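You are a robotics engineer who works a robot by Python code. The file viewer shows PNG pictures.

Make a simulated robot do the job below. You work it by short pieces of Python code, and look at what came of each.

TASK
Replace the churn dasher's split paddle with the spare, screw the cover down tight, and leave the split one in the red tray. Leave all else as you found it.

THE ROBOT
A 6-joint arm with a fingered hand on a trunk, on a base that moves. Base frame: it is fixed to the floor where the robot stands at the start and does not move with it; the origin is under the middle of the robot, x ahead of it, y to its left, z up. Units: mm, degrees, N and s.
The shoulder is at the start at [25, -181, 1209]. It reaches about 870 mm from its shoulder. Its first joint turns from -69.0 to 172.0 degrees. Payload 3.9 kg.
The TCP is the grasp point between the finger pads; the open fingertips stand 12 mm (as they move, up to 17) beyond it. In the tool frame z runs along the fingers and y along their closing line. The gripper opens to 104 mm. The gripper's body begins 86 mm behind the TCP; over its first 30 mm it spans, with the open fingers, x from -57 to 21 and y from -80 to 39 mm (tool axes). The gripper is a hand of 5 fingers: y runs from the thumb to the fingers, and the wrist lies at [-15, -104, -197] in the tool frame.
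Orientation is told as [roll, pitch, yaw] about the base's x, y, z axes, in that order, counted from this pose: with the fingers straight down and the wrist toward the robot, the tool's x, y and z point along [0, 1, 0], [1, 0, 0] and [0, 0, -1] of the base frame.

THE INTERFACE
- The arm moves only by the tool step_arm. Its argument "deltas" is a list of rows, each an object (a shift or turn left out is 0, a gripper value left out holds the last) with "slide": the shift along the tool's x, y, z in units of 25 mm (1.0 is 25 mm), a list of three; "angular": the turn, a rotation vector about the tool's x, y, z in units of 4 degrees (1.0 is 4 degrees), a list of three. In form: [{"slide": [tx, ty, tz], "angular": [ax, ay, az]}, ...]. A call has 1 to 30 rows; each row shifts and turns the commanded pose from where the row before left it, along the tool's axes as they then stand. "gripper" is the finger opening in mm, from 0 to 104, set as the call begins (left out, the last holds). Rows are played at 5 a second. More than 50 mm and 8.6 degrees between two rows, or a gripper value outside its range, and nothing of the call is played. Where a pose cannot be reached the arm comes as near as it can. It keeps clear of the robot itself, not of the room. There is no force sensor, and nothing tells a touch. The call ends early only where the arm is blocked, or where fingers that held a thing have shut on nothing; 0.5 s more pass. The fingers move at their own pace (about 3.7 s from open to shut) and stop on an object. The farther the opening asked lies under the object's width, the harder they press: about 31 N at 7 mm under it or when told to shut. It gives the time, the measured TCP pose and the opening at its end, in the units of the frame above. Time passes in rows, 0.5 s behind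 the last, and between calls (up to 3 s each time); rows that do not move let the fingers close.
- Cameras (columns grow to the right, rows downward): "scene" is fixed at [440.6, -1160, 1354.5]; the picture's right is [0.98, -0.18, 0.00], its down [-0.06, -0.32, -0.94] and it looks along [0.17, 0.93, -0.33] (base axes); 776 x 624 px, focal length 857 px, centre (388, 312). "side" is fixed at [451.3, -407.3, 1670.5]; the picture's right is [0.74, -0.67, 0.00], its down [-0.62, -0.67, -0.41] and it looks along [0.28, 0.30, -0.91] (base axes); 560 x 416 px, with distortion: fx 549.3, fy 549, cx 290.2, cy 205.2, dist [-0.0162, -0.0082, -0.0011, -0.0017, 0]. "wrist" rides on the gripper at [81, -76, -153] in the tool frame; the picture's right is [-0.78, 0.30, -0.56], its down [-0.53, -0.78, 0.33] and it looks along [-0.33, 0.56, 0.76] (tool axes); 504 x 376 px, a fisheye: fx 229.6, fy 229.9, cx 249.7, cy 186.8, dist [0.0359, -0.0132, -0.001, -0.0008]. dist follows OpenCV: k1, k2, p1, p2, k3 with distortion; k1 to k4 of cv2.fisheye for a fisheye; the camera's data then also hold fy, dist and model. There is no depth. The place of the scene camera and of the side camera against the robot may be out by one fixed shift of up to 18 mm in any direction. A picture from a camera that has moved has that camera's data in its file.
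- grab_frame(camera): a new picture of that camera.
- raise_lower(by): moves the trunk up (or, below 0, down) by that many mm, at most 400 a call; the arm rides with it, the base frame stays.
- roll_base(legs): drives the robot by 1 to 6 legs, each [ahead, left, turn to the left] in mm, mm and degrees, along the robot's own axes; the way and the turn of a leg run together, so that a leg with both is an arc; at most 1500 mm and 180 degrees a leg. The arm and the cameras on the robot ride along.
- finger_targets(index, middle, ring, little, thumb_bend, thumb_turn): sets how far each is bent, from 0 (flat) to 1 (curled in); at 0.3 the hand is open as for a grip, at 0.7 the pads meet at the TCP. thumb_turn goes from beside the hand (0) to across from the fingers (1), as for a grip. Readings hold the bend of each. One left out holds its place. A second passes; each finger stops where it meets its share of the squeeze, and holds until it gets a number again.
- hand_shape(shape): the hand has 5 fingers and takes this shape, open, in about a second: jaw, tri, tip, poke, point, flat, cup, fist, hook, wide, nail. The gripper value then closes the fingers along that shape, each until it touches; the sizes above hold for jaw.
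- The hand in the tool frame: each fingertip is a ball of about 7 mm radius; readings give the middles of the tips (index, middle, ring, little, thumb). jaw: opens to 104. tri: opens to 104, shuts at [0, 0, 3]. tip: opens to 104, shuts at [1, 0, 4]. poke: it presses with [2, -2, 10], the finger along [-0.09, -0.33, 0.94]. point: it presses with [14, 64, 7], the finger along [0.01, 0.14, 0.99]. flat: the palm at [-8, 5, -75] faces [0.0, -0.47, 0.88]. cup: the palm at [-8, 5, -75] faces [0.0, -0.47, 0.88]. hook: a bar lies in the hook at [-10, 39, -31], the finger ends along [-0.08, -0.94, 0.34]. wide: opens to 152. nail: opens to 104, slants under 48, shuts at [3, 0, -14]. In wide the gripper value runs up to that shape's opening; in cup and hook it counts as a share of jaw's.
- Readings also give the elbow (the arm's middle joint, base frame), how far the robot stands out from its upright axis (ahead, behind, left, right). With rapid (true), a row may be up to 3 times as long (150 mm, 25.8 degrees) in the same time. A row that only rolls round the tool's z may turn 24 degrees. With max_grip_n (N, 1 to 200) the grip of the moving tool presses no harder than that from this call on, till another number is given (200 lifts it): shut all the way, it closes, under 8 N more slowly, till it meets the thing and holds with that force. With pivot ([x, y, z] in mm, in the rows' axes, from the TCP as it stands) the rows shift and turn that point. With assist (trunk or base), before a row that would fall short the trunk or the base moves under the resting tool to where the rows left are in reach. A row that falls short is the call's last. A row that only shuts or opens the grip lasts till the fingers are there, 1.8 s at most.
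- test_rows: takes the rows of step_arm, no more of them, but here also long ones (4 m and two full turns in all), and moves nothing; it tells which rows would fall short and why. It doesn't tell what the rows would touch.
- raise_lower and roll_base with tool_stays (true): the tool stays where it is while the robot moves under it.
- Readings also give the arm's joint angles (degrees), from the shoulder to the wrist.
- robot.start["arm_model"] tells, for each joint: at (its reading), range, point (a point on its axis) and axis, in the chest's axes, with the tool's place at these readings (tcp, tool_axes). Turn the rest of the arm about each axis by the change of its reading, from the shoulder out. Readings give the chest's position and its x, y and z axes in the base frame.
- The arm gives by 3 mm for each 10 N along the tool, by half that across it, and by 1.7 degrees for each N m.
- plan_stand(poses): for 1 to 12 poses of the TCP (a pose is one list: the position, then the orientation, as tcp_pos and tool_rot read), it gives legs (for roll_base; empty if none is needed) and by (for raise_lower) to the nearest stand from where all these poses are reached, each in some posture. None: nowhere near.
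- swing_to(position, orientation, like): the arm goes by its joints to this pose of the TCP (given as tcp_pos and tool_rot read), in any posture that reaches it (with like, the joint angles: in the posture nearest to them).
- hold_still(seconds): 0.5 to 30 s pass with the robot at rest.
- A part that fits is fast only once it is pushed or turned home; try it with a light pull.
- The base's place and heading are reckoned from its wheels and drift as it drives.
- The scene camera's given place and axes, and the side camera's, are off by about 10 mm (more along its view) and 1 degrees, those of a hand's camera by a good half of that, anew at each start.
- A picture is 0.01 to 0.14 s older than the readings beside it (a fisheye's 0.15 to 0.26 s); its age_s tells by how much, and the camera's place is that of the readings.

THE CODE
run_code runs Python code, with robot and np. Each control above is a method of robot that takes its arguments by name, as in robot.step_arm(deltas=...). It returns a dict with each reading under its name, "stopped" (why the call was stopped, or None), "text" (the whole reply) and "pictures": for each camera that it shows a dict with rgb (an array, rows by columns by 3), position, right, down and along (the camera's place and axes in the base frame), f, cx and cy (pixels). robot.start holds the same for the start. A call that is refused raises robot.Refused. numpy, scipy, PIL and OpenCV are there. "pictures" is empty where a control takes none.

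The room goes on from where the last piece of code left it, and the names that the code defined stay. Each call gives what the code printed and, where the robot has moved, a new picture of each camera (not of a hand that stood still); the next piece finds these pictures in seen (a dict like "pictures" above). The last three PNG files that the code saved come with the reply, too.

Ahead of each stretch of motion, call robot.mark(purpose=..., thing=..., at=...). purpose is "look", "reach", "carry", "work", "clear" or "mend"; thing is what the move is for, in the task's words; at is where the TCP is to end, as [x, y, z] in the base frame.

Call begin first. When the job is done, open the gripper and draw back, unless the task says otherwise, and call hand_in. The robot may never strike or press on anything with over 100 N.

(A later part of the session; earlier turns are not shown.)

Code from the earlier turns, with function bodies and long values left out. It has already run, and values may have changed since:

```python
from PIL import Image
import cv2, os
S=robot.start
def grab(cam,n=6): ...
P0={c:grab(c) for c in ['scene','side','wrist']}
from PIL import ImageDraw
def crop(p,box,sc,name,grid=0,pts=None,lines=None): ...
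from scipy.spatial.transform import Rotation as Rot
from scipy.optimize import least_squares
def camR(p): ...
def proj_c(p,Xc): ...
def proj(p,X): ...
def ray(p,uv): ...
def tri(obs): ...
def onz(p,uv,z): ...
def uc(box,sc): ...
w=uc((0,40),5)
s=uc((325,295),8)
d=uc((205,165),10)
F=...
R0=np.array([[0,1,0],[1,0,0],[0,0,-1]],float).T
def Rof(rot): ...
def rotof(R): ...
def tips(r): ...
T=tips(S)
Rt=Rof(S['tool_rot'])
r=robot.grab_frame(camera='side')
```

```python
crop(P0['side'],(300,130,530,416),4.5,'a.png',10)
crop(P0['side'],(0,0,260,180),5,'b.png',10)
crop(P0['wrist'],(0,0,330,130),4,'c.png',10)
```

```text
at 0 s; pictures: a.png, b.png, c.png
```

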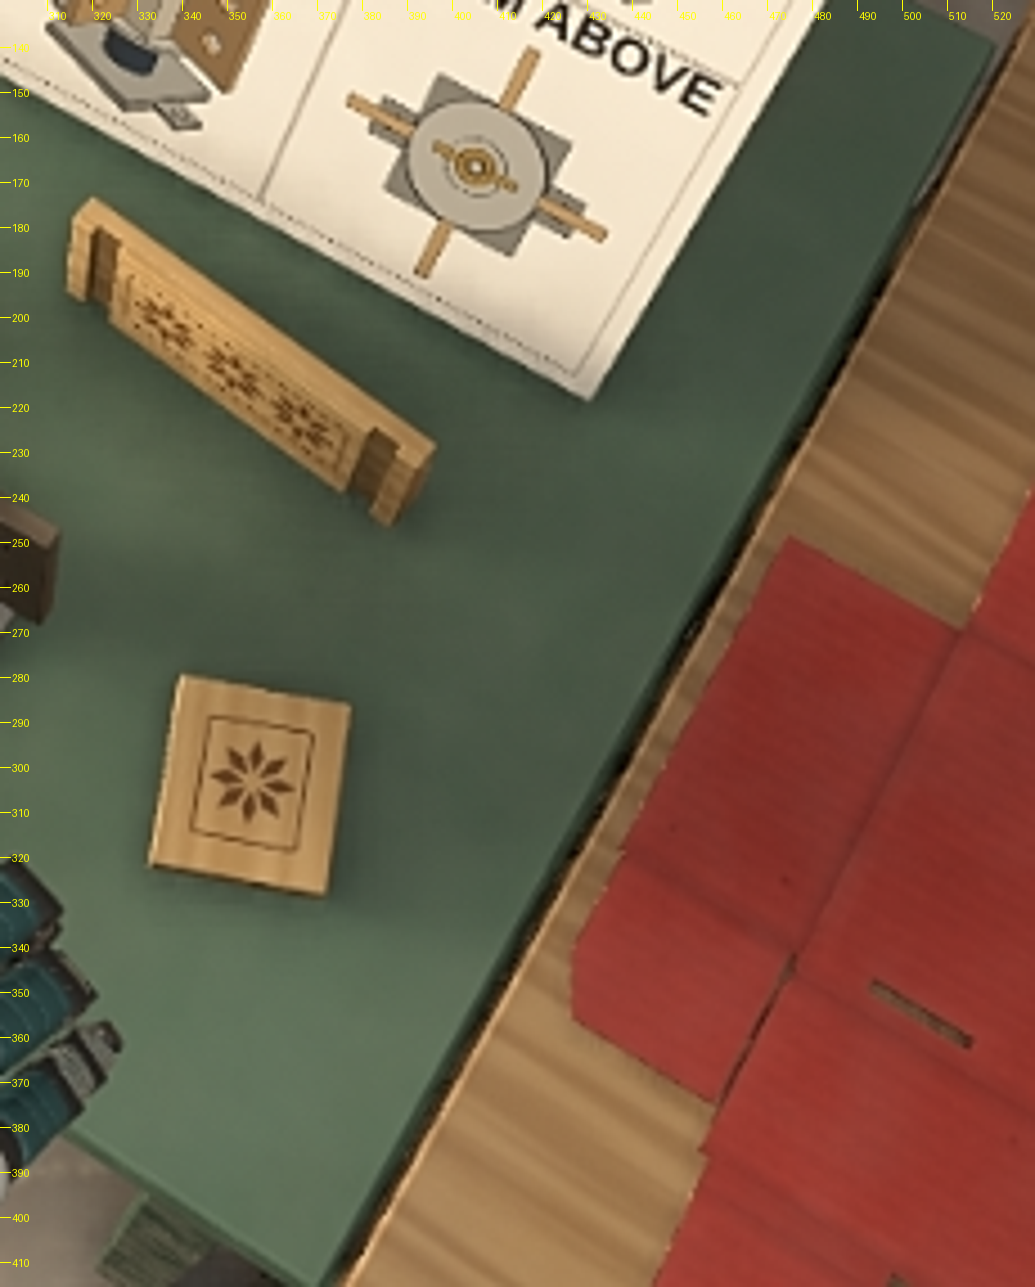

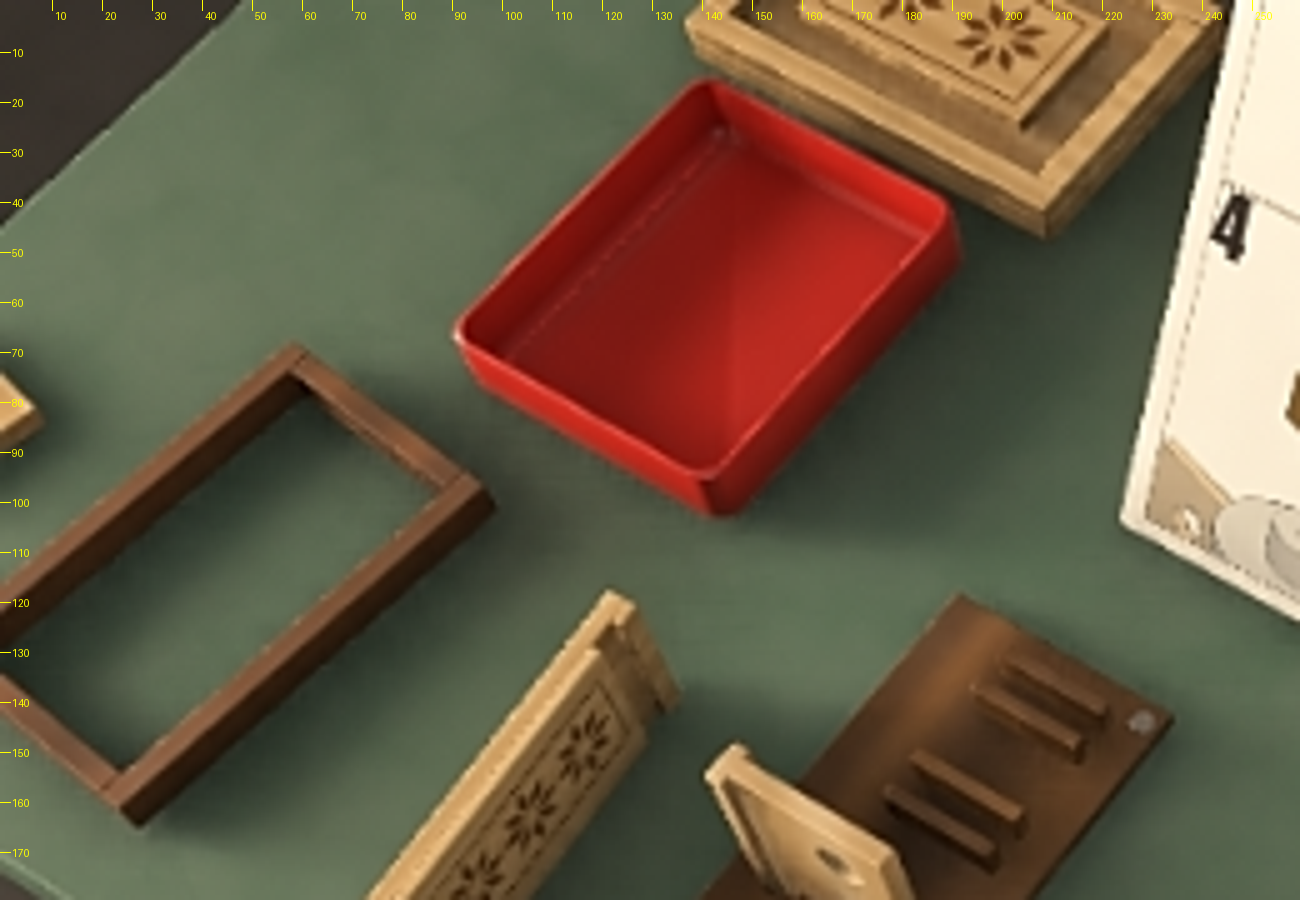

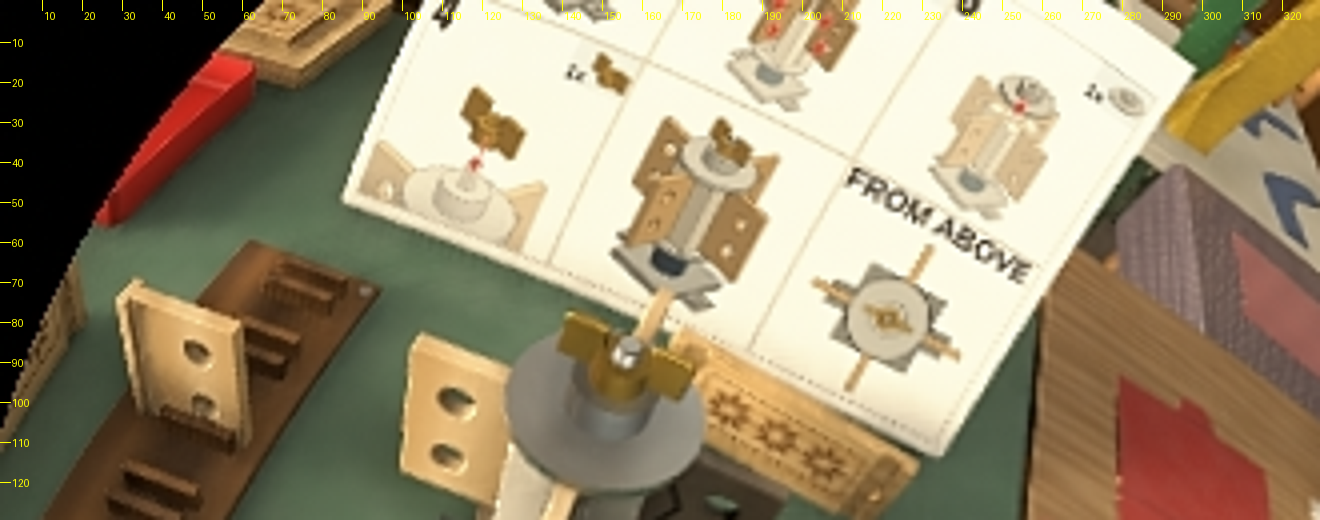

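```python
VIEWS={'scene':P0['scene'],'side':P0['side'],'w0':P0['wrist']}
OBS=[]; CTRL=[]
def ob(name,sig=0.5,**kw):
    for v,uv in kw.items(): OBS.append((v,name,np.array(uv,float),sig))
for k,o in F.items(): ob(k,0.6,scene=o['scene'],side=o['side'],w0=o['wrist'])
s2=uc((380,360),4.5);d2=uc((300,130),4.5);w2=uc((190,130),6);s3=uc((230,280),8);d3=uc((90,100),7);d4=uc((0,0),5);w4=uc((0,0),4);s5=uc((440,170),4);s6=uc((190,170),7)
ob('tA',scene=s2(171,575),side=d2(181,675),w0=w2(36,162))
ob('tB',scene=s2(334,476),side=d2(351,706),w0=w2(191,168))
ob('tC',scene=s2(512,552),side=d2(327,895),w0=w2(225,339))
ob('tD',scene=s2(350,659),side=d2(149,863),w0=w2(61,348))
ob('tS',0.3,scene=s2(343,560),side=d2(252,782),w0=w2(133,249))
ob('above',0.3,scene=s2(947,155),side=d2(476,166),w0=w(1109,197))
ob('cardBR',scene=s2(1020,476),side=d2(590,401),w0=w(1177,371))
ob('cardBL',side=d4(1120,523),w0=w(428,51))
ob('tabC',1,scene=s2(62,946),w0=w2(326,677))
ob('rackA',scene=s3(362,982),side=d3(388,1093),w0=w(183,644))
ob('rackB',scene=s3(202,793),side=d3(73,886))
ob('rackC',side=d3(712,129),w0=w(312,99))
ob('rackD',side=d3(1014,302),w0=w(479,159))
ob('rackS1',scene=s3(389,948),side=d3(382,1048),w0=w(172,614))
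ob('rackS2',side=d3(967,309),w0=w(457,163))
ob('spTipT',scene=s3(959,427),side=d3(614,494),w0=w(297,206))
ob('spRootT',scene=s3(826,321),side=d3(380,361),w0=w(159,161))
ob('frA',scene=s3(678,187),side=d4(294,341))
ob('frB',scene=s3(37,426),side=d4(123,810))
ob('star2',scene=s3(546,491),side=d3(112,455))
ob('star3',scene=s3(681,463),side=d3(187,346))
ob('slot1',1,scene=s2(1026,974),side=d2(873,986))
ob('slot2',1,scene=s2(1141,1067),side=d2(971,1043))
ob('cardTR',1,scene=s5(1127,289),w0=w4(1195,69))
ob('icon3',0.7,scene=s5(998,399),w0=w4(1127,100))
# check tile corner correspondences
for k in ['tA','tB','tC','tD']:
    print(k,[onz(VIEWS[v],uv,840) for v,n,uv,sg in OBS if n==k])
```

```text
tA [array([ 630.88, -313.23,  840.  ]), array([ 673.19, -279.18,  840.  ]), array([ 659.79, -274.7 ,  840.  ])]
tB [array([ 684.81, -271.23,  840.  ]), array([ 708.82, -326.84,  840.  ]), array([ 694.87, -322.16,  840.  ])]
tC [array([ 720.14, -318.02,  840.  ]), array([ 655.85, -366.79,  840.  ]), array([ 643.5 , -359.66,  840.  ])]
tD [array([ 665.79, -360.06,  840.  ]), array([ 619.33, -318.71,  840.  ]), array([ 606.6 , -311.59,  840.  ])]
at 0 s; pictures: none, as the robot has not moved
```

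```python
OBS=[o for o in OBS if not(o[0]=='scene' and o[1] in['tA','tB','tC','tD'])]
ob('tA',scene=s2(334,476));ob('tB',scene=s2(512,552));ob('tC',scene=s2(350,659));ob('tD',scene=s2(171,575))
CTRL+= [('scene',T[4],s6(200,1000),1.5),('scene',T[2],s6(1030,978),1.5),('scene',T[3],s6(1020,880),2.5),
        ('w0',T[0],w2(408,292),1.2),('w0',T[1],w2(485,348),1.2),('w0',T[2],w2(574,388),1.2),('w0',T[4],w2(185,1042),1.5),
        ('side',T[3],uc((220,300),8)(822,492),3)]
SAMEZ=[['splitTop','nearTop','farTop','leftTop'],['splitBot','nearBot'],['tA','tB','tC','tD','tS'],['rackA','rackB','rackC','rackD'],['rackS1','rackS2'],['cardBR','cardBL'],['frA','frB'],['slot1','slot2']]
VERT=[('splitTop','splitBot'),('nearTop','nearBot')]
PRI={}
def corr(p,x):
    q=dict(p);R=camR(p);q['position']=p['position']+R@x[:3]
    R=R@Rot.from_rotvec(np.radians(x[3:6])).as_matrix();q['right'],q['down'],q['along']=R.T;return q
def BA(verbose=True):
    global CAL,PT,CV
    names=sorted({o[1] for o in OBS if sum(1 for q in OBS if q[1]==o[1])>1}); ix={n:i for i,n in enumerate(names)}
    wv=[v for v in VIEWS if v[0]=='w']
    X0=np.array([tri([(VIEWS[v],uv) for v,n,uv,sg in OBS if n==k])[0] for k in names])
    n0=18+6*len(wv)
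    def cams(x):
        C={'scene':corr(VIEWS['scene'],x[:6]),'side':corr(VIEWS['side'],x[6:12])}
        for i,v in enumerate(wv): C[v]=corr(VIEWS[v],x[12:18]+x[18+6*i:24+6*i])
        return C
    G={v:[o for o in OBS if o[0]==v and o[1] in ix] for v in VIEWS}
    def res(x):
        C=cams(x);X=x[n0:].reshape(-1,3);r=[]
        for v,os_ in G.items():
            if os_: r.append(((proj(C[v],X[[ix[o[1]] for o in os_]])-np.array([o[2] for o in os_]))/np.array([o[3] for o in os_])[:,None]).ravel())
        for v,Xc,uv,sg in CTRL: r.append((proj(C[v],Xc)[0]-uv)/sg)
        for g in SAMEZ:
            z=X[[ix[n] for n in g if n in ix],2]; r.append((z-z.mean())/0.3)
        for a,b in VERT: r.append((X[ix[a],:2]-X[ix[b],:2])/0.8)
        for n,(Xp,sg) in PRI.items(): r.append((X[ix[n]]-Xp)/sg)
        r.append(x[:6]/[11,11,14,.7,.7,.7]);r.append(x[6:12]/[11,11,14,.7,.7,.7]);r.append(x[12:18]/[3.5,3.5,5,.4,.4,.4])
        r.append(x[18:n0]/np.tile([.4,.4,.4,.1,.1,.1],len(wv)))
        return np.concatenate(r)
    sol=least_squares(res,np.r_[np.zeros(n0),X0.ravel()],loss='soft_l1',f_scale=2.5)
    x=sol.x;CAL={'scene':x[:6],'side':x[6:12],'wrist':x[12:18]};CV=cams(x);PT={n:x[n0:].reshape(-1,3)[i] for n,i in ix.items()}
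    sd=np.sqrt(np.diag(np.linalg.inv(sol.jac.T@sol.jac)))
    print('cost',sol.cost,CAL,sd[:18])
    if verbose:
        for n in names: print(n,PT[n],sd[n0:].reshape(-1,3)[ix[n]],' '.join('%s:%.1f'%(v,np.linalg.norm(proj(CV[v],PT[n])[0]-uv)) for v,m,uv,sg in OBS if m==n))
        for v,Xc,uv,sg in CTRL: print(v,proj(CV[v],Xc)[0]-uv)
BA()
```

```text
cost 26.640540656478628 {'scene': array([ 2.48,  7.93, -2.51, -0.18, -0.24,  1.02]), 'side': array([ 2.65,  2.02, 16.95,  0.01,  0.03, -0.05]), 'wrist': array([ 3.44, -4.94, -0.14,  0.11,  0.23,  0.17])} [4.27 3.56 7.58 0.22 0.27 0.21 3.01 3.83 4.66 0.3  0.25 0.28 1.06 1.2  1.72 0.25 0.24 0.25]
above [ 872.77 -223.04  879.48] [3.71 2.19 2.58] scene:0.0 side:0.1 w0:0.2
baseC [ 600.31 -212.23  826.62] [1.76 1.78 2.79] scene:0.4 side:0.3 w0:0.6
cardBL [754.19  98.31 822.24] [3.78 4.51 3.04] side:0.1 w0:0.2
cardBR [ 862.79 -304.47  822.24] [3.65 2.18 3.01] scene:0.2 side:0.2 w0:0.6
cardTR [1006.98 -265.49 1082.79] [5.09 3.45 2.27] scene:0.2 w0:0.3
farTop [ 703.41 -144.8   948.65] [2.45 2.04 1.77] scene:0.2 side:0.4 w0:0.3
frA [575.32 356.96 836.05] [3.86 7.68 4.26] scene:0.2 side:0.1
frB [425.19 228.34 836.09] [2.93 6.25 4.23] scene:0.2 side:0.1
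icon3 [ 979.03 -248.15 1045.86] [4.68 2.92 2.09] scene:0.1 w0:0.2
leftTop [607.01 -88.91 948.67] [1.96 2.32 1.77] scene:0.1 side:0.3 w0:0.1
nearBot [ 551.54 -185.05  869.34] [1.41 1.62 2.31] scene:0.3 side:0.2 w0:0.1
nearTop [ 551.34 -185.17  948.6 ] [1.34 1.54 1.74] scene:0.3 side:0.3 w0:0.3
rackA [477.15 -41.33 825.12] [1.8  2.99 3.11] scene:0.0 side:0.3 w0:0.3
rackB [452.87  49.26 825.15] [2.19 3.92 3.13] scene:0.4 side:0.4
rackC [691.74 112.72 825.12] [3.48 4.57 3.13] side:0.1 w0:0.1
rackD [715.88  22.12 825.13] [3.36 3.7  3.13] side:0.0 w0:0.0
rackS1 [482.57 -31.89 826.88] [1.84 3.1  3.1 ] scene:0.0 side:0.3 w0:0.4
rackS2 [705.63  27.22 826.89] [3.29 3.74 3.13] side:0.2 w0:0.3
screwR [ 640.87 -213.95  826.82] [2.02 1.86 2.83] scene:0.5 side:0.5 w0:0.8
slot1 [ 773.33 -508.65  823.07] [3.   2.68 2.98] scene:0.3 side:0.5
slot2 [ 783.43 -542.78  823.06] [3.11 2.86 2.98] scene:0.1 side:0.1
spRootT [576.64  64.42 904.94] [2.47 3.97 2.83] scene:0.0 side:0.1 w0:0.2
spTipT [594.25   2.96 904.71] [2.3  3.3  2.63] scene:0.5 side:0.3 w0:0.3
splitBot [ 647.52 -240.    869.32] [1.88 1.45 2.31] scene:0.2 side:0.4 w0:0.7
splitTop [ 647.71 -239.91  948.74] [1.83 1.38 1.74] scene:0.2 side:0.5 w0:0.7
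star2 [523.9  118.46 854.18] [2.59 4.76 3.48] scene:0.7 side:0.7
star3 [553.27 131.91 852.66] [2.73 4.89 3.56] scene:0.1 side:0.1
stud [ 626.24 -165.8   987.49] [1.83 1.73 1.66] scene:0.6 side:0.5 w0:0.4
tA [ 677.93 -277.95  829.59] [2.12 1.6  2.58] side:0.3 w0:0.5 scene:0.3
tB [ 713.12 -325.9   829.66] [2.35 1.63 2.58] side:0.2 w0:0.4 scene:0.0
tC [ 659.78 -365.49  829.58] [1.93 1.51 2.57] side:0.4 w0:0.1 scene:0.4
tD [ 624.23 -317.39  829.48] [1.7  1.44 2.57] side:0.2 w0:1.5 scene:0.6
tS [ 669.29 -321.28  829.84] [1.98 1.44 2.57] scene:0.3 side:0.2 w0:0.2
tabC [ 570.86 -451.06  819.92] [1.71 2.39 2.99] scene:0.3 w0:0.7
scene [ 0.38 -0.79]
scene [-0.09  1.04]
scene [0.74 0.63]
w0 [ 0.61 -0.81]
w0 [ 0.22 -0.59]
w0 [0.01 1.27]
w0 [-0.23 -0.41]
side [-3.2   0.62]
at 0 s; pictures: none, as the robot has not moved
```

```python
def t3(**kw): 
    X,e=tri([(CV[v],uv) for v,uv in kw.items()]); return X,np.round([np.linalg.norm(a) for a in e],1)
print('wingL top',t3(scene=s(477,101),side=d(430,346),w0=w(710,190)))
print('wingR top',t3(scene=s(615,189),side=d(734,521),w0=w(870,262)))
print('wingR bot',t3(scene=s(615,299),side=d(732,582),w0=w(850,301)))
print('wingR in',t3(scene=s(561,163),side=d(624,473),w0=w(816,236)))
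for n,uv in dict(a=d4(455,333),b=d4(707,75),c=d4(953,207),d=d4(707,482)).items(): print(n,onz(CV['side'],uv,845))
print(t3(scene=s(327,216),side=d4(707,480)),t3(scene=s(925,108),side=d4(951,207)))
AX=np.array([627,-164.9])
def circ(c,r,z,n=48): a=np.linspace(0,2*np.pi,n);return np.c_[c[0]+r*np.cos(a),c[1]+r*np.sin(a),np.full(n,z)]
def box(c,ang,u0,u1,v0,v1,z0,z1):
    a=np.radians(ang);U=np.array([np.cos(a),np.sin(a),0]);V=np.array([-np.sin(a),np.cos(a),0]);c=np.array([c[0],c[1],0])
    q=[(u0,v0),(u1,v0),(u1,v1),(u0,v1),(u0,v0)]
    L=[np.array([c+u*U+v*V+[0,0,z] for u,v in q]) for z in (z0,z1)]
    return L+[np.array([L[0][i],L[1][i]]) for i in range(4)]
M=[circ(AX,38,950),circ(AX,38,954),circ(AX,16.5,954),circ(AX,16.5,969),circ(AX,10,969),circ(AX,10,981),circ(AX,5,988)]+box(AX,-73,7,23,-2,2,971,990)+box(AX,-73,-23,-7,-2,2,971,990)+box(AX,-75,14,78,-4,4,869,949)
crop(CV['scene'],(355,295,435,375),14,'a.png',10,lines=[proj(CV['scene'],L) for L in M])
crop(CV['side'],(230,185,320,275),12,'b.png',10,lines=[proj(CV['side'],L) for L in M])
crop(CV['w0'],(115,65,205,155),12,'c.png',10,lines=[proj(CV['w0'],L) for L in M])
```

```text
wingL top (array([ 621.06, -141.33,  990.47]), array([0.2, 0.2, 0.1]))
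wingR top (array([ 633.96, -187.94,  990.29]), array([0.3, 0.5, 0.8]))
wingR bot (array([ 633.36, -188.21,  972.51]), array([0.3, 0.3, 0.3]))
wingR in (array([ 628.54, -172.59,  990.33]), array([0.2, 0.2, 0.3]))
a [619.62 312.07 845.  ]
b [759.81 349.65 845.  ]
c [789.72 235.52 845.  ]
d [648.86 196.77 845.  ]
(array([647.14, 193.22, 850.62]), array([0.5, 0.5])) (array([786.75, 231.56, 850.62]), array([0.1, 0.1]))
at 0 s; pictures: a.png, b.png, c.png
```

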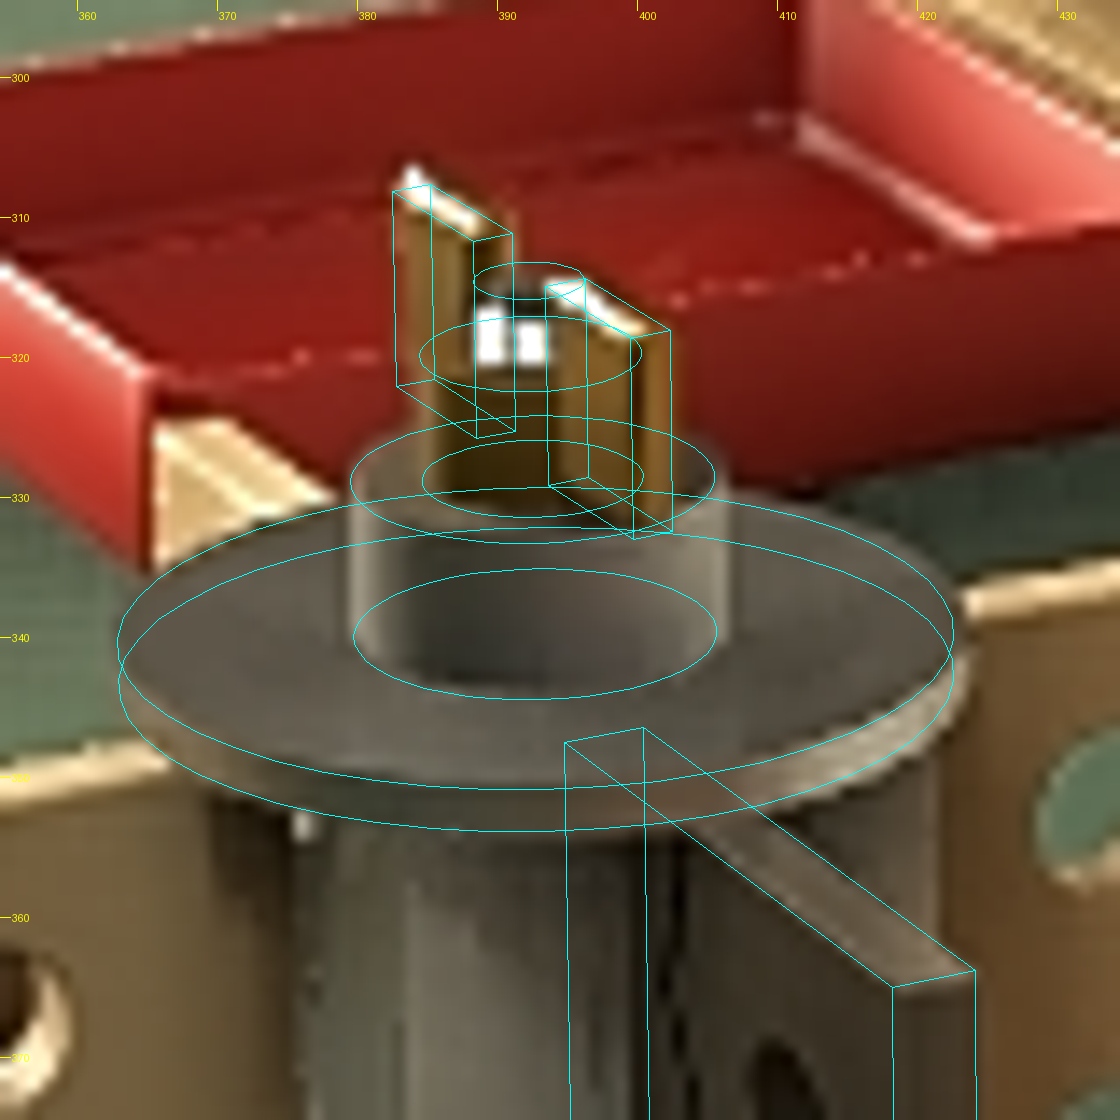

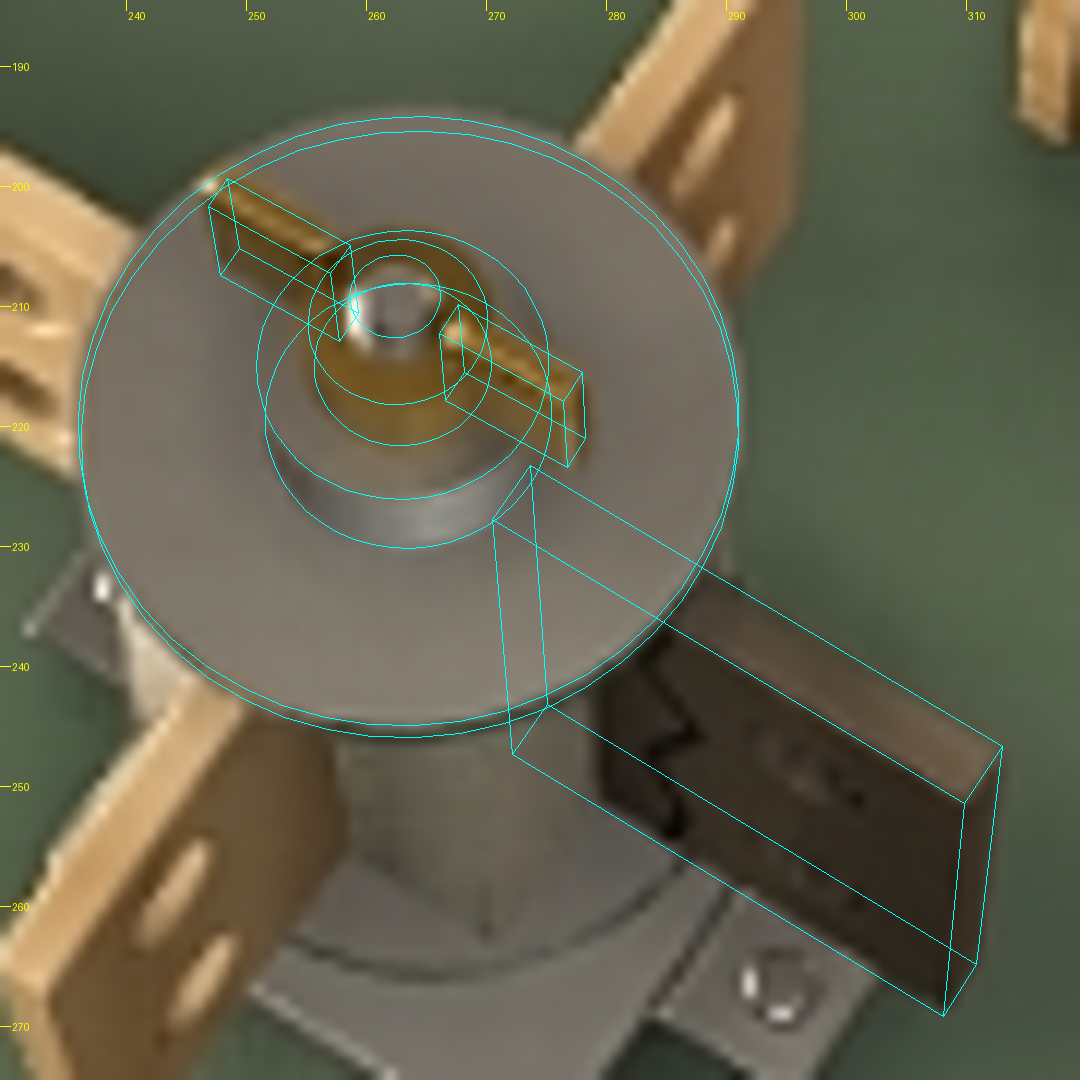

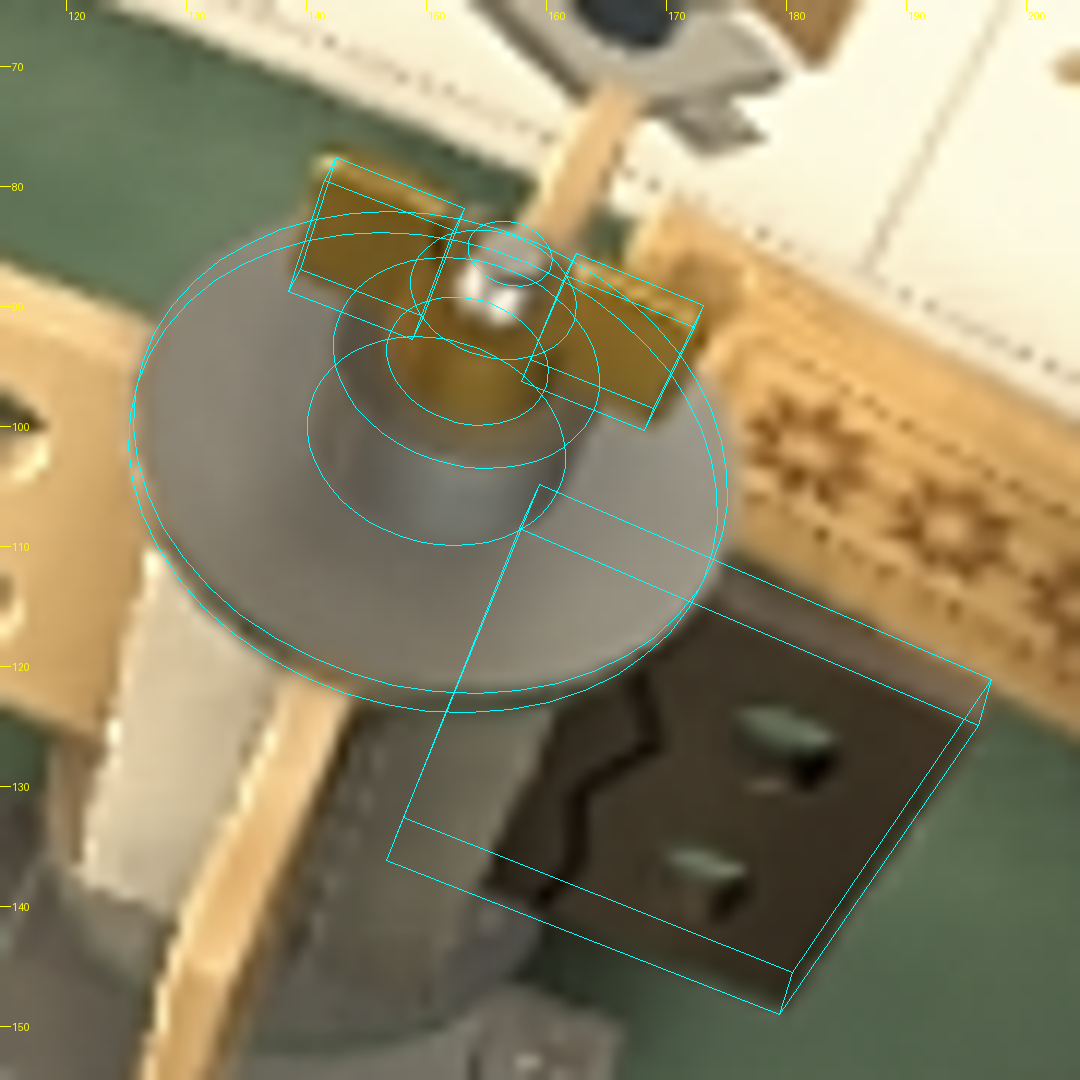

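```python
AX=np.array([627.4,-164.8])
AM=S['arm_model'];q0=np.array(AM['at']);RG=np.array(AM['range'])
def fk(q,r=None):
    r=r or S
    R=np.eye(3);t=np.zeros(3);pts=[]
    for i in range(7):
        a=np.array(AM['axis'][i]);p=np.array(AM['point'][i]);pts.append(R@p+t)
        if i==2: continue
        Ri=Rot.from_rotvec(a/np.linalg.norm(a)*np.radians(q[i]-q0[i])).as_matrix()
        t=R@(p-Ri@p)+t;R=R@Ri
    C=np.array(r['chest axes']).T;c=np.array(r['chest position'])
    return C@(R@AM['tcp']+t)+c, C@R@np.array(AM['tool_axes']).T, np.array(pts)@C.T+c
print(fk(q0))
J=[0,1,3,4,5,6]
def ik(p,R,qs,r=None):
    def f(x):
        q=np.zeros(7);q[J]=x;P_,R_,_=fk(q,r)
        return np.r_[P_-p,300*Rot.from_matrix(R_@R.T).as_rotvec()]
    so=least_squares(f,np.clip(np.array(qs)[J],RG[J,0]+.01,RG[J,1]-.01),bounds=(RG[J,0],RG[J,1]))
    q=np.zeros(7);q[J]=so.x;return q,np.linalg.norm(so.fun)
for sg in (1,-1):
    q=q0
    for yaw in range(15,15+sg*200,sg*15):
        q,e=ik(np.r_[AX,982],Rof([0,0,yaw]),q);print(yaw,q.round(0),round(e,1),fk(q)[2][[3,5]].round(0).tolist())
        if e>20:break
```

```text
(array([ 476.32, -319.41, 1066.56]), array([[-0.,  1.,  0.],
       [ 1.,  0., -0.],
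       [-0., -0., -1.]]), array([[  25.12, -110.9 , 1207.86],
       [  25.13, -180.6 , 1207.83],
       [  40.45, -260.29, 1265.09],
       [ 104.98, -446.22, 1390.76],
       [ 190.36, -416.27, 1344.85],
       [ 371.92, -333.99, 1263.81],
       [ 405.04, -334.14, 1219.9 ]]))
15 [-37. 147.   0. 107.  -7.  -5. 145.] 110.5 [[226.0, -361.0, 1402.0], [438.0, -272.0, 1193.0]]
15 [-37. 147.   0. 107.  -7.  -5. 145.] 110.5 [[226.0, -361.0, 1402.0], [438.0, -272.0, 1193.0]]
at 0 s; pictures: none, as the robot has not moved
```

```python
import time
AXS=[np.array(a)/max(np.linalg.norm(a),1e-9) for a in AM['axis']];PTS=[np.array(p) for p in AM['point']]
KS=[np.array([[0,-a[2],a[1]],[a[2],0,-a[0]],[-a[1],a[0],0]]) for a in AXS];K2=[k@k for k in KS]
TA=np.array(AM['tool_axes']).T;TC=np.array(AM['tcp'])
def fkc(q):
    R=np.eye(3);t=np.zeros(3);pts=[];ax=[]
    for i in J:
        p=PTS[i];pts.append(R@p+t);ax.append(R@AXS[i]);a=np.radians(q[i]-q0[i])
        Ri=np.eye(3)+np.sin(a)*KS[i]+(1-np.cos(a))*K2[i]
        t=R@(p-Ri@p)+t;R=R@Ri
    return R@TC+t,R@TA,np.array(pts),np.array(ax)
def chest(r): return np.array(r['chest position']),np.array(r['chest axes']).T
def ik(p,R,qs,ch=None,it=60):
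    c,C=ch or chest(S);p=C.T@(p-c);R=C.T@R;q=np.array(qs,float)
    for k in range(it):
        P_,R_,pts,ax=fkc(q);e=np.r_[p-P_,300*cv2.Rodrigues(R@R_.T)[0].ravel()];n=np.linalg.norm(e)
        if n<.3:break
        Jm=np.vstack([np.cross(ax,P_-pts).T,300*ax.T])
        dq=np.degrees(np.linalg.solve(Jm.T@Jm+np.eye(6)*(1+n*2),Jm.T@e));dq*=min(1,25/np.abs(dq).max())
        q[J]=np.clip(q[J]+dq,RG[J,0],RG[J,1])
    return q,n
rng=np.random.default_rng(0)
def allik(p,R,ch=None,n=25):
    out=[]
    for i in range(n):
        q,e=ik(p,R,rng.uniform(RG[:,0],RG[:,1]),ch)
        if e<1 and not any(np.abs(q-o).max()<5 for o in out): out.append(q)
    return out
t0=time.time()
for yaw in range(-120,200,15):
    print(yaw,[o.round().astype(int).tolist() for o in allik(np.r_[AX,982],Rof([0,0,yaw]))])
print(time.time()-t0)
print(robot.plan_stand(poses=[[627,-165,982,0,0,y] for y in (-75,-30,15,60,105)])['text'])
print(robot.plan_stand(poses=[[627,-165,982,0,0,y] for y in (15,60,105,150,195)])['text'])
print(robot.plan_stand(poses=[[627,-165,982,0,0,y] for y in (15,)])['text'])
```

```text
-120 []
-105 [[75, -16, 0, 24, -39, -113, 111]]
-90 [[66, -17, 0, 42, -47, -110, 91]]
-75 [[60, -18, 0, 54, -49, -105, 74], [58, -8, 0, 74, 134, 114, -124]]
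-60 [[55, -18, 0, 64, -47, -100, 57], [53, -7, 0, 82, 140, 109, -137]]
-45 [[52, -17, 0, 73, -42, -95, 42]]
-30 [[49, -16, 0, 79, -33, -93, 27]]
-15 [[48, -13, 0, 84, -22, -93, 13]]
0 [[48, -10, 0, 87, -9, -95, 1]]
15 [[49, -5, 0, 87, 4, -97, -11], [49, 12, 0, 82, -159, 93, 167]]
30 [[51, -1, 0, 85, 16, -100, -22], [52, 14, 0, 75, -149, 92, 152]]
45 [[54, 2, 0, 81, 28, -102, -33], [55, 15, 0, 67, -141, 93, 136]]
60 [[59, 15, 0, 56, -137, 97, 120], [58, 4, 0, 73, 36, -106, -46]]
75 [[63, 5, 0, 63, 41, -109, -60], [65, 14, 0, 44, -136, 101, 104]]
90 [[74, 13, 0, 26, -139, 103, 85], [71, 4, 0, 48, 42, -112, -76]]
105 []
120 []
135 []
150 []
165 []
180 []
195 []
3.6924688816070557
legs: [[150.0, 0.0, 0.0], [0.0, 0.0, 15.0]]
by: 100.0
legs: [[75.0, -75.0, 0.0], [0.0, 0.0, 30.0]]
by: -200.0
legs: []
by: 0.0
at 0 s; pictures: scene, wrist, side
```

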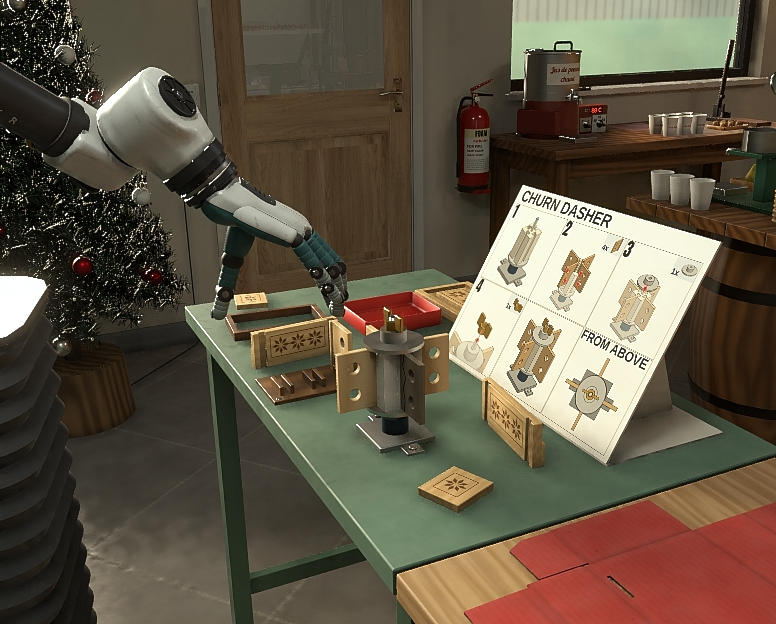

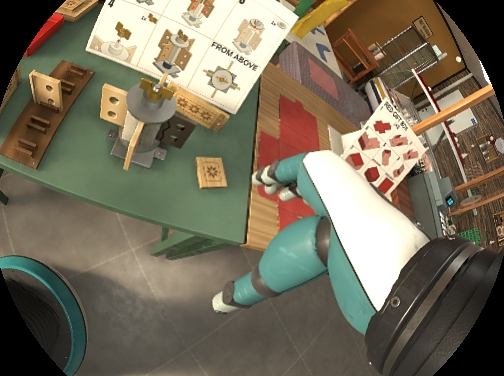

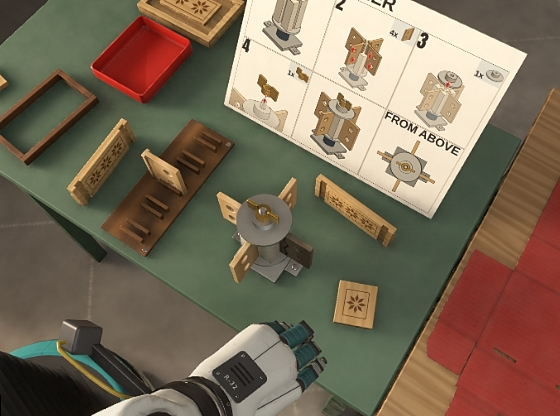

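```python
def chs(dx,dy,h,dz):
    c,C=chest(S);Z=Rot.from_euler('z',h,degrees=True).as_matrix();return Z@c+[dx,dy,dz],Z@C
def yrange(p,ch,qs,y0=15,tilt=(0,0)):
    Rr=lambda y:Rof([tilt[0],tilt[1],y])
    q1,e=ik(p,Rr(y0),qs,ch)
    if e>1:return None
    o=[]
    for sg in(-1,1):
        q=q1;y=y0
        while abs(y-y0)<260:
            qn,e=ik(p,Rr(y+sg*5),q,ch)
            if e>1 or np.abs(qn-q).max()>25:break
            q=qn;y+=sg*5
        o.append(y)
    return o
qd=np.array([49,-5,0,87,4,-97,-11.])
for dx,dy,h in [(0,0,0),(50,0,0),(100,0,0),(100,30,15),(100,100,0),(100,150,15),(50,150,15),(100,0,30)]:
    for dz in(-200,-100,0,50,100,140):
        ch=chs(dx,dy,h,dz);o=[]
        for qs in (qd,q0):
            o.append(yrange(np.r_[AX,985],ch,qs))
            o.append([int(ik(np.array(p),Rof(rr),qs,ch)[1]) for p,rr in [([643,-222,935],[0,0,15]),([643,-222,1060],[0,0,15]),([590,20,890],[0,0,15]),([590,20,1040],[0,0,15]),([705,273,890],[0,0,35]),([705,273,860],[0,-45,35]),([560,-290,835],[0,0,15])]])
        print(dx,dy,h,dz,o)
```

```text
0 0 0 -200 [[-60, 20], [0, 0, 124, 65, 241, 294, 0], None, [108, 186, 501, 340, 885, 673, 25]]
0 0 0 -100 [[-80, 65], [0, 0, 135, 109, 248, 246, 0], None, [112, 112, 265, 447, 875, 732, 38]]
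0 0 0 0 [[-110, 100], [0, 0, 117, 134, 252, 102, 0], None, [237, 104, 316, 578, 846, 768, 264]]
0 0 0 50 [[-105, 100], [0, 0, 97, 135, 251, 75, 0], None, [262, 180, 351, 265, 842, 787, 249]]
0 0 0 100 [[-100, 95], [0, 0, 73, 130, 250, 80, 0], None, [193, 223, 368, 287, 849, 808, 245]]
0 0 0 140 [[-95, 90], [0, 0, 50, 120, 248, 111, 0], None, [236, 244, 390, 310, 861, 832, 272]]
50 0 0 -200 [None, [21, 61, 193, 132, 243, 400, 0], None, [105, 156, 480, 330, 884, 646, 0]]
50 0 0 -100 [None, [0, 33, 211, 173, 269, 329, 0], None, [67, 120, 233, 426, 875, 716, 0]]
50 0 0 0 [[-85, 65], [0, 0, 187, 207, 255, 241, 0], None, [92, 91, 290, 221, 855, 741, 168]]
50 0 0 50 [[-95, 80], [0, 0, 161, 211, 254, 123, 0], None, [159, 65, 327, 233, 859, 762, 161]]
50 0 0 100 [[-110, 100], [0, 0, 131, 204, 253, 96, 0], None, [211, 82, 349, 258, 656, 794, 177]]
50 0 0 140 [[-130, 120], [0, 0, 104, 191, 254, 71, 0], None, [215, 103, 371, 284, 677, 831, 224]]
100 0 0 -200 [None, [80, 135, 279, 217, 370, 292, 0], None, [78, 141, 209, 321, 851, 620, 0]]
100 0 0 -100 [None, [2, 96, 322, 260, 396, 433, 0], None, [23, 89, 211, 408, 847, 694, 0]]
100 0 0 0 [[-25, 45], [0, 23, 280, 309, 367, 309, 0], None, [47, 39, 270, 201, 583, 730, 0]]
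100 0 0 50 [[-30, 70], [0, 0, 240, 322, 334, 249, 0], None, [114, 15, 308, 211, 615, 760, 48]]
100 0 0 100 [[-40, 85], [0, 0, 196, 311, 288, 126, 0], None, [128, 38, 334, 236, 637, 802, 125]]
100 0 0 140 [[-105, 95], [0, 0, 161, 288, 255, 48, 0], None, [132, 44, 357, 262, 659, 841, 194]]
100 30 15 -200 [None, [0, 158, 72, 190, 115, 209, 99], [0, 40], [0, 0, 129, 236, 623, 446, 118]]
100 30 15 -100 [None, [0, 11, 30, 114, 124, 160, 107], [-25, 50], [0, 0, 118, 160, 629, 522, 155]]
100 30 15 0 [[-10, 95], [0, 0, 13, 34, 107, 96, 144], [-35, 45], [0, 0, 137, 118, 407, 552, 106]]
100 30 15 50 [[-60, 100], [0, 0, 0, 30, 90, 57, 12], [-35, 50], [0, 0, 151, 118, 436, 583, 12]]
100 30 15 100 [[-75, 105], [0, 0, 0, 25, 66, 3, 0], [-30, 40], [0, 0, 162, 124, 453, 623, 0]]
100 30 15 140 [[-85, 110], [0, 0, 0, 16, 43, 0, 0], [-30, 25], [0, 0, 188, 134, 475, 659, 0]]
100 100 0 -200 [None, [32, 104, 92, 170, 248, 327, 0], None, [53, 100, 144, 176, 770, 515, 0]]
100 100 0 -100 [None, [0, 51, 78, 117, 266, 254, 0], None, [3, 60, 113, 263, 753, 597, 0]]
100 100 0 0 [[-80, 70], [0, 0, 59, 77, 244, 169, 0], [-5, 20], [19, 25, 165, 105, 730, 640, 34]]
100 100 0 50 [[-90, 75], [0, 0, 38, 78, 221, 120, 0], None, [56, 0, 192, 113, 511, 673, 244]]
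100 100 0 100 [[-100, 85], [0, 0, 13, 73, 190, 59, 0], None, [292, 0, 213, 138, 530, 712, 222]]
100 100 0 140 [[-110, 95], [0, 0, 0, 62, 161, 0, 0], None, [280, 33, 240, 159, 552, 744, 245]]
100 150 15 -200 [[0, 60], [48, 70, 165, 288, 0, 36, 165], [-60, 65], [38, 0, 0, 125, 389, 237, 173]]
100 150 15 -100 [None, [77, 22, 24, 226, 0, 2, 195], None, [77, 20, 0, 2, 482, 281, 180]]
100 150 15 0 [None, [83, 64, 0, 93, 0, 0, 173], None, [78, 73, 0, 0, 268, 341, 181]]
100 150 15 50 [None, [64, 74, 0, 24, 0, 0, 48], None, [61, 80, 0, 0, 292, 396, 43]]
100 150 15 100 [None, [0, 80, 0, 0, 0, 0, 0], None, [0, 82, 8, 0, 311, 461, 0]]
100 150 15 140 [[-85, 110], [0, 71, 0, 0, 0, 0, 0], [-85, 110], [0, 75, 88, 0, 339, 517, 0]]
50 150 15 -200 [None, [0, 60, 96, 215, 0, 0, 127], [-50, 45], [0, 0, 0, 128, 384, 246, 129]]
50 150 15 -100 [[-15, 75], [0, 0, 0, 146, 0, 0, 122], [-65, 50], [0, 0, 0, 42, 468, 287, 124]]
50 150 15 0 [[-50, 90], [0, 0, 0, 42, 0, 0, 86], [-70, 45], [0, 0, 0, 0, 472, 348, 96]]
50 150 15 50 [[-70, 95], [0, 0, 0, 0, 0, 0, 3], [-70, 30], [0, 0, 0, 0, 319, 402, 7]]
50 150 15 100 [[-90, 100], [0, 0, 0, 0, 0, 0, 0], [-70, 30], [31, 0, 15, 0, 337, 465, 0]]
50 150 15 140 [[-100, 105], [0, 0, 0, 0, 0, 0, 0], None, [66, 0, 94, 0, 364, 520, 0]]
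100 0 30 -200 [None, [87, 2, 137, 244, 0, 47, 188], None, [82, 4, 35, 200, 431, 302, 188]]
100 0 30 -100 [None, [112, 77, 17, 185, 0, 17, 221], None, [114, 75, 0, 92, 269, 352, 219]]
100 0 30 0 [None, [103, 110, 0, 78, 0, 0, 186], None, [165, 107, 1, 4, 295, 389, 181]]
100 0 30 50 [None, [101, 132, 0, 17, 0, 4, 83], None, [171, 120, 22, 0, 313, 433, 85]]
100 0 30 100 [None, [89, 152, 0, 0, 0, 19, 32], None, [139, 142, 50, 0, 328, 486, 36]]
100 0 30 140 [None, [38, 105, 0, 0, 0, 0, 0], None, [50, 152, 109, 0, 355, 533, 0]]
at 0 s; pictures: none, as the robot has not moved
```

```python
print('tree pot',onz(CV['scene'],(105,437),0),'table corner',onz(CV['scene'],(186,307),820),'leg',onz(CV['side'],(100,261),0))
POS=[([643,-222,935],[0,0,15]),([643,-222,1060],[0,0,15]),([590,20,890],[0,0,15]),([590,20,1000],[0,0,15]),([705,273,890],[0,0,30]),([705,273,950],[0,0,30]),([705,273,860],[0,-45,30]),([560,-290,835],[0,0,15]),([530,-90,835],[0,0,15])]
def sv(q):
    P_,R_,pts,ax=fkc(q);return np.linalg.svd(np.vstack([np.cross(ax,P_-pts).T,300*ax.T]),compute_uv=False)[-1]
def marg(q): return np.minimum(q-RG[:,0],RG[:,1]-q)[J].min()
res=[]
nrm=np.array([np.cos(np.radians(14.9)),np.sin(np.radians(14.9))])
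t0=time.time()
for h in(0,8,15,25):
  for dx in(-30,0,30,60,90):
    for dy in(50,100,150,200,250,300):
      gap=436-nrm@[dx,dy]-284
      if gap<25: continue
      for dz in(70,105,140):
        ch=chs(dx,dy,h,dz)
        qs=[ik(np.array(p),Rof(rr),qd,ch) for p,rr in POS]
        if max(e for q,e in qs)>1: continue
        yr=yrange(np.r_[AX,995],ch,qd)
        if yr is None: continue
        qq=[];q=qd
        for y in (15,-15,-45,-75): q,e=ik(np.r_[AX,995],Rof([0,0,y]),q,ch);qq.append(q)
        q=qd
        for y in (45,75,105): q,e=ik(np.r_[AX,995],Rof([0,0,y]),q,ch);qq.append(q)
        res.append((yr[1]-yr[0],yr,dx,dy,h,dz,int(gap),int(min(marg(q) for q,e in qs)),int(min(sv(q) for q,e in qs)),int(min(map(marg,qq))),int(min(map(sv,qq)))))
for r_ in sorted(res,reverse=True)[:50]:print(r_)
print(time.time()-t0)
```

```text
tree pot [ -51.31 1583.04    0.  ] table corner [335.86 437.31 820.  ] leg [382.62 402.25   0.  ]
(240, [-145, 95], 30, 200, 15, 140, 71, 12, 22, 0, 25)
(230, [-135, 95], 0, 150, 15, 105, 113, 9, 20, 2, 7)
(230, [-145, 85], 60, 250, 8, 140, 29, 8, 35, 0, 24)
(225, [-135, 90], 30, 200, 8, 105, 71, 5, 36, 6, 16)
(220, [-110, 110], 30, 150, 15, 140, 84, 7, 15, 2, 28)
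(220, [-120, 100], 60, 200, 8, 140, 42, 3, 30, 2, 15)
(220, [-135, 85], 0, 200, 15, 70, 100, 13, 41, 2, 21)
(220, [-140, 80], 30, 250, 15, 105, 58, 17, 38, 0, 24)
(215, [-115, 100], 30, 150, 8, 105, 84, 1, 27, 4, 1)
(215, [-130, 85], 30, 200, 8, 140, 71, 5, 21, 0, 25)
(210, [-120, 90], 60, 250, 8, 105, 29, 7, 47, 3, 14)
(210, [-130, 80], 0, 200, 15, 105, 100, 13, 28, 0, 24)
(210, [-135, 75], 60, 250, 0, 105, 29, 0, 50, 0, 24)
(210, [-135, 75], 30, 250, 15, 140, 58, 17, 26, 0, 21)
(210, [-135, 75], 30, 250, 8, 70, 58, 9, 54, 0, 20)
(205, [-105, 100], 30, 200, 15, 105, 71, 11, 35, 0, 15)
(200, [-95, 105], 60, 150, 15, 140, 55, 5, 22, 1, 55)
(200, [-100, 100], 0, 150, 15, 70, 113, 9, 34, 0, 27)
(200, [-105, 95], 60, 200, 8, 105, 42, 2, 44, 0, 23)
(200, [-110, 90], 30, 200, 8, 70, 71, 4, 50, 1, 9)
(200, [-125, 75], 0, 200, 15, 140, 100, 14, 15, 0, 23)
(200, [-125, 75], 0, 200, 8, 70, 100, 6, 40, 0, 18)
(200, [-130, 70], 60, 250, 0, 140, 29, 1, 35, 5, 16)
(200, [-130, 70], 30, 250, 8, 105, 58, 9, 40, 5, 2)
(200, [-130, 70], 0, 250, 15, 70, 87, 18, 44, 4, 11)
(200, [-135, 65], 30, 300, 15, 70, 45, 23, 28, 0, 4)
(195, [-90, 105], 60, 100, 15, 140, 68, 1, 12, 1, 69)
(195, [-95, 100], 30, 150, 15, 105, 84, 7, 29, 0, 38)
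(195, [-105, 90], 60, 250, 8, 70, 29, 7, 58, 2, 21)
(195, [-125, 70], 30, 250, 8, 140, 58, 10, 28, 0, 24)
(195, [-125, 70], -30, 200, 25, 140, 129, 25, 13, 4, 2)
(190, [-90, 100], 30, 100, 15, 105, 97, 3, 19, 0, 56)
(190, [-100, 90], 30, 150, 8, 70, 84, 0, 42, 0, 22)
(190, [-105, 85], 30, 250, 15, 70, 58, 16, 35, 3, 18)
(190, [-125, 65], 0, 250, 15, 105, 87, 18, 32, 0, 5)
(185, [-115, 70], -30, 200, 15, 70, 129, 15, 25, 6, 14)
(185, [-120, 65], 30, 250, 0, 70, 58, 1, 53, 6, 10)
(185, [-125, 60], 30, 300, 8, 70, 45, 14, 19, 4, 8)
(180, [-80, 100], 60, 100, 15, 105, 68, 0, 27, 0, 67)
(180, [-85, 95], 30, 150, 15, 70, 84, 6, 42, 0, 43)
(180, [-90, 90], 30, 200, 15, 70, 71, 11, 37, 0, 4)
(180, [-95, 85], 60, 200, 8, 70, 42, 2, 58, 0, 32)
(175, [-80, 95], 30, 100, 15, 70, 97, 3, 31, 0, 60)
(175, [-115, 60], 30, 250, 0, 105, 58, 2, 35, 6, 6)
(175, [-115, 60], 0, 250, 8, 105, 87, 11, 22, 7, 11)
(175, [-115, 60], 0, 250, 8, 70, 87, 11, 43, 4, 5)
(170, [-70, 100], 60, 100, 15, 70, 68, 0, 28, 0, 57)
(165, [-110, 55], -30, 250, 15, 70, 116, 19, 27, 5, 16)
(45, [15, 60], -30, 250, 25, 105, 116, 30, 15, 2, 0)
9.65613842010498
at 0 s; pictures: none, as the robot has not moved
```

```python
res=[]
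t0=time.time()
for h in(0,15,30,45):
  for dx in(-90,-30,30,90):
    for dy in(0,75,150,225,300,375):
      gap=436-nrm@[dx,dy]-284
      if gap<25: continue
      for dz in(-300,-200,-100,0,100):
        ch=chs(dx,dy,h,dz)
        q,e=ik(np.r_[AX,995],Rof([0,0,15]),q0,ch)
        if e>1 or q[1]<65: continue
        yr=yrange(np.r_[AX,995],ch,q)
        if yr is None or yr[1]-yr[0]<170: continue
        qs=[ik(np.array(p),Rof(rr),q,ch) for p,rr in POS]
        res.append((yr[1]-yr[0],yr,dx,dy,h,dz,int(gap),[int(e) for q,e in qs]))
for r_ in sorted(res,reverse=True)[:50]:print(r_)
print(time.time()-t0)
ch=chs(35,150,15,120);q=qd
for y in range(15,120,15): q,e=ik(np.r_[AX,990],Rof([0,0,y]),q,ch);print(y,q.round(),int(e),int(sv(q)))
q=qd
for y in range(0,-130,-15): q,e=ik(np.r_[AX,990],Rof([0,0,y]),q,ch);print(y,q.round(),int(e),int(sv(q)))
for p,rr in POS: q,e=ik(np.array(p),Rof(rr),qd,ch);print(p,rr,q.round(),int(e),int(sv(q)))
```

```text
(195, [-105, 90], -30, 0, 45, -300, 180, [63, 0, 0, 9, 260, 274, 57, 211, 84])
(190, [-120, 70], 30, 150, 30, -300, 84, [44, 0, 0, 0, 230, 248, 39, 205, 111])
(180, [-120, 60], 30, 225, 30, -300, 65, [23, 0, 40, 0, 156, 173, 0, 118, 156])
(180, [-130, 50], -30, 150, 30, -200, 142, [45, 8, 0, 92, 0, 0, 0, 204, 132])
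(170, [-105, 65], -90, 150, 30, 100, 200, [0, 0, 0, 0, 31, 12, 10, 0, 0])
5.083110094070435
15 [ 10.  51.   0. 102.  46. -68.  10.] 0 74
30 [ 12.  53.   0.  98.  60. -67.  -9.] 0 72
45 [ 18.  53.   0.  91.  71. -73. -29.] 0 73
60 [ 25.  50.   0.  83.  76. -83. -48.] 0 74
75 [ 34.  46.   0.  73.  76. -95. -65.] 0 69
90 [  43.   41.    0.   62.   71. -106.  -83.] 0 57
105 [  54.   37.    0.   48.   60. -115. -102.] 0 38
0 [ 11.  45.   0. 104.  32. -73.  25.] 0 79
-15 [ 14.  38.   0. 103.  18. -81.  36.] 0 88
-30 [ 18.  31.   0. 101.   6. -89.  46.] 0 98
-45 [ 22.  26.   0.  96.  -6. -95.  54.] 0 109
-60 [  27.   21.    0.   90.  -15. -100.   64.] 0 118
-75 [  31.   18.    0.   83.  -21. -106.   75.] 0 121
-90 [  37.   17.    0.   75.  -25. -111.   87.] 0 117
-105 [  42.   16.    0.   66.  -25. -115.   99.] 7 105
-120 [  48.   16.    0.   56.  -23. -115.  113.] 34 88
[643, -222, 935] [0, 0, 15] [ 12.  50.   0.  86.  51. -59.  -3.] 0 83
[643, -222, 1060] [0, 0, 15] [ 14.  64.   0.  97.  61. -68.   7.] 0 49
[590, 20, 890] [0, 0, 15] [ 12.   8.   0. 102.   7. -73.   2.] 0 128
[590, 20, 1000] [0, 0, 15] [ 19.  10.   0. 114.  10. -93.   4.] 0 100
[705, 273, 890] [0, 0, 30] [ 49. -15.   0.  43.  -7. -52.  -5.] 0 69
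[705, 273, 950] [0, 0, 30] [ 49. -16.   0.  54.  -7. -64.  -6.] 0 90
[705, 273, 860] [0, -45, 30] [ 26.  -9.   0.  62.  65. -11. -74.] 0 24
[560, -290, 835] [0, 0, 15] [ -8.  56.   0.  81.  65. -37. -12.] 0 64
[530, -90, 835] [0, 0, 15] [ -7.  29.   0. 106.  23. -56.   9.] 0 115
at 0 s; pictures: none, as the robot has not moved
```

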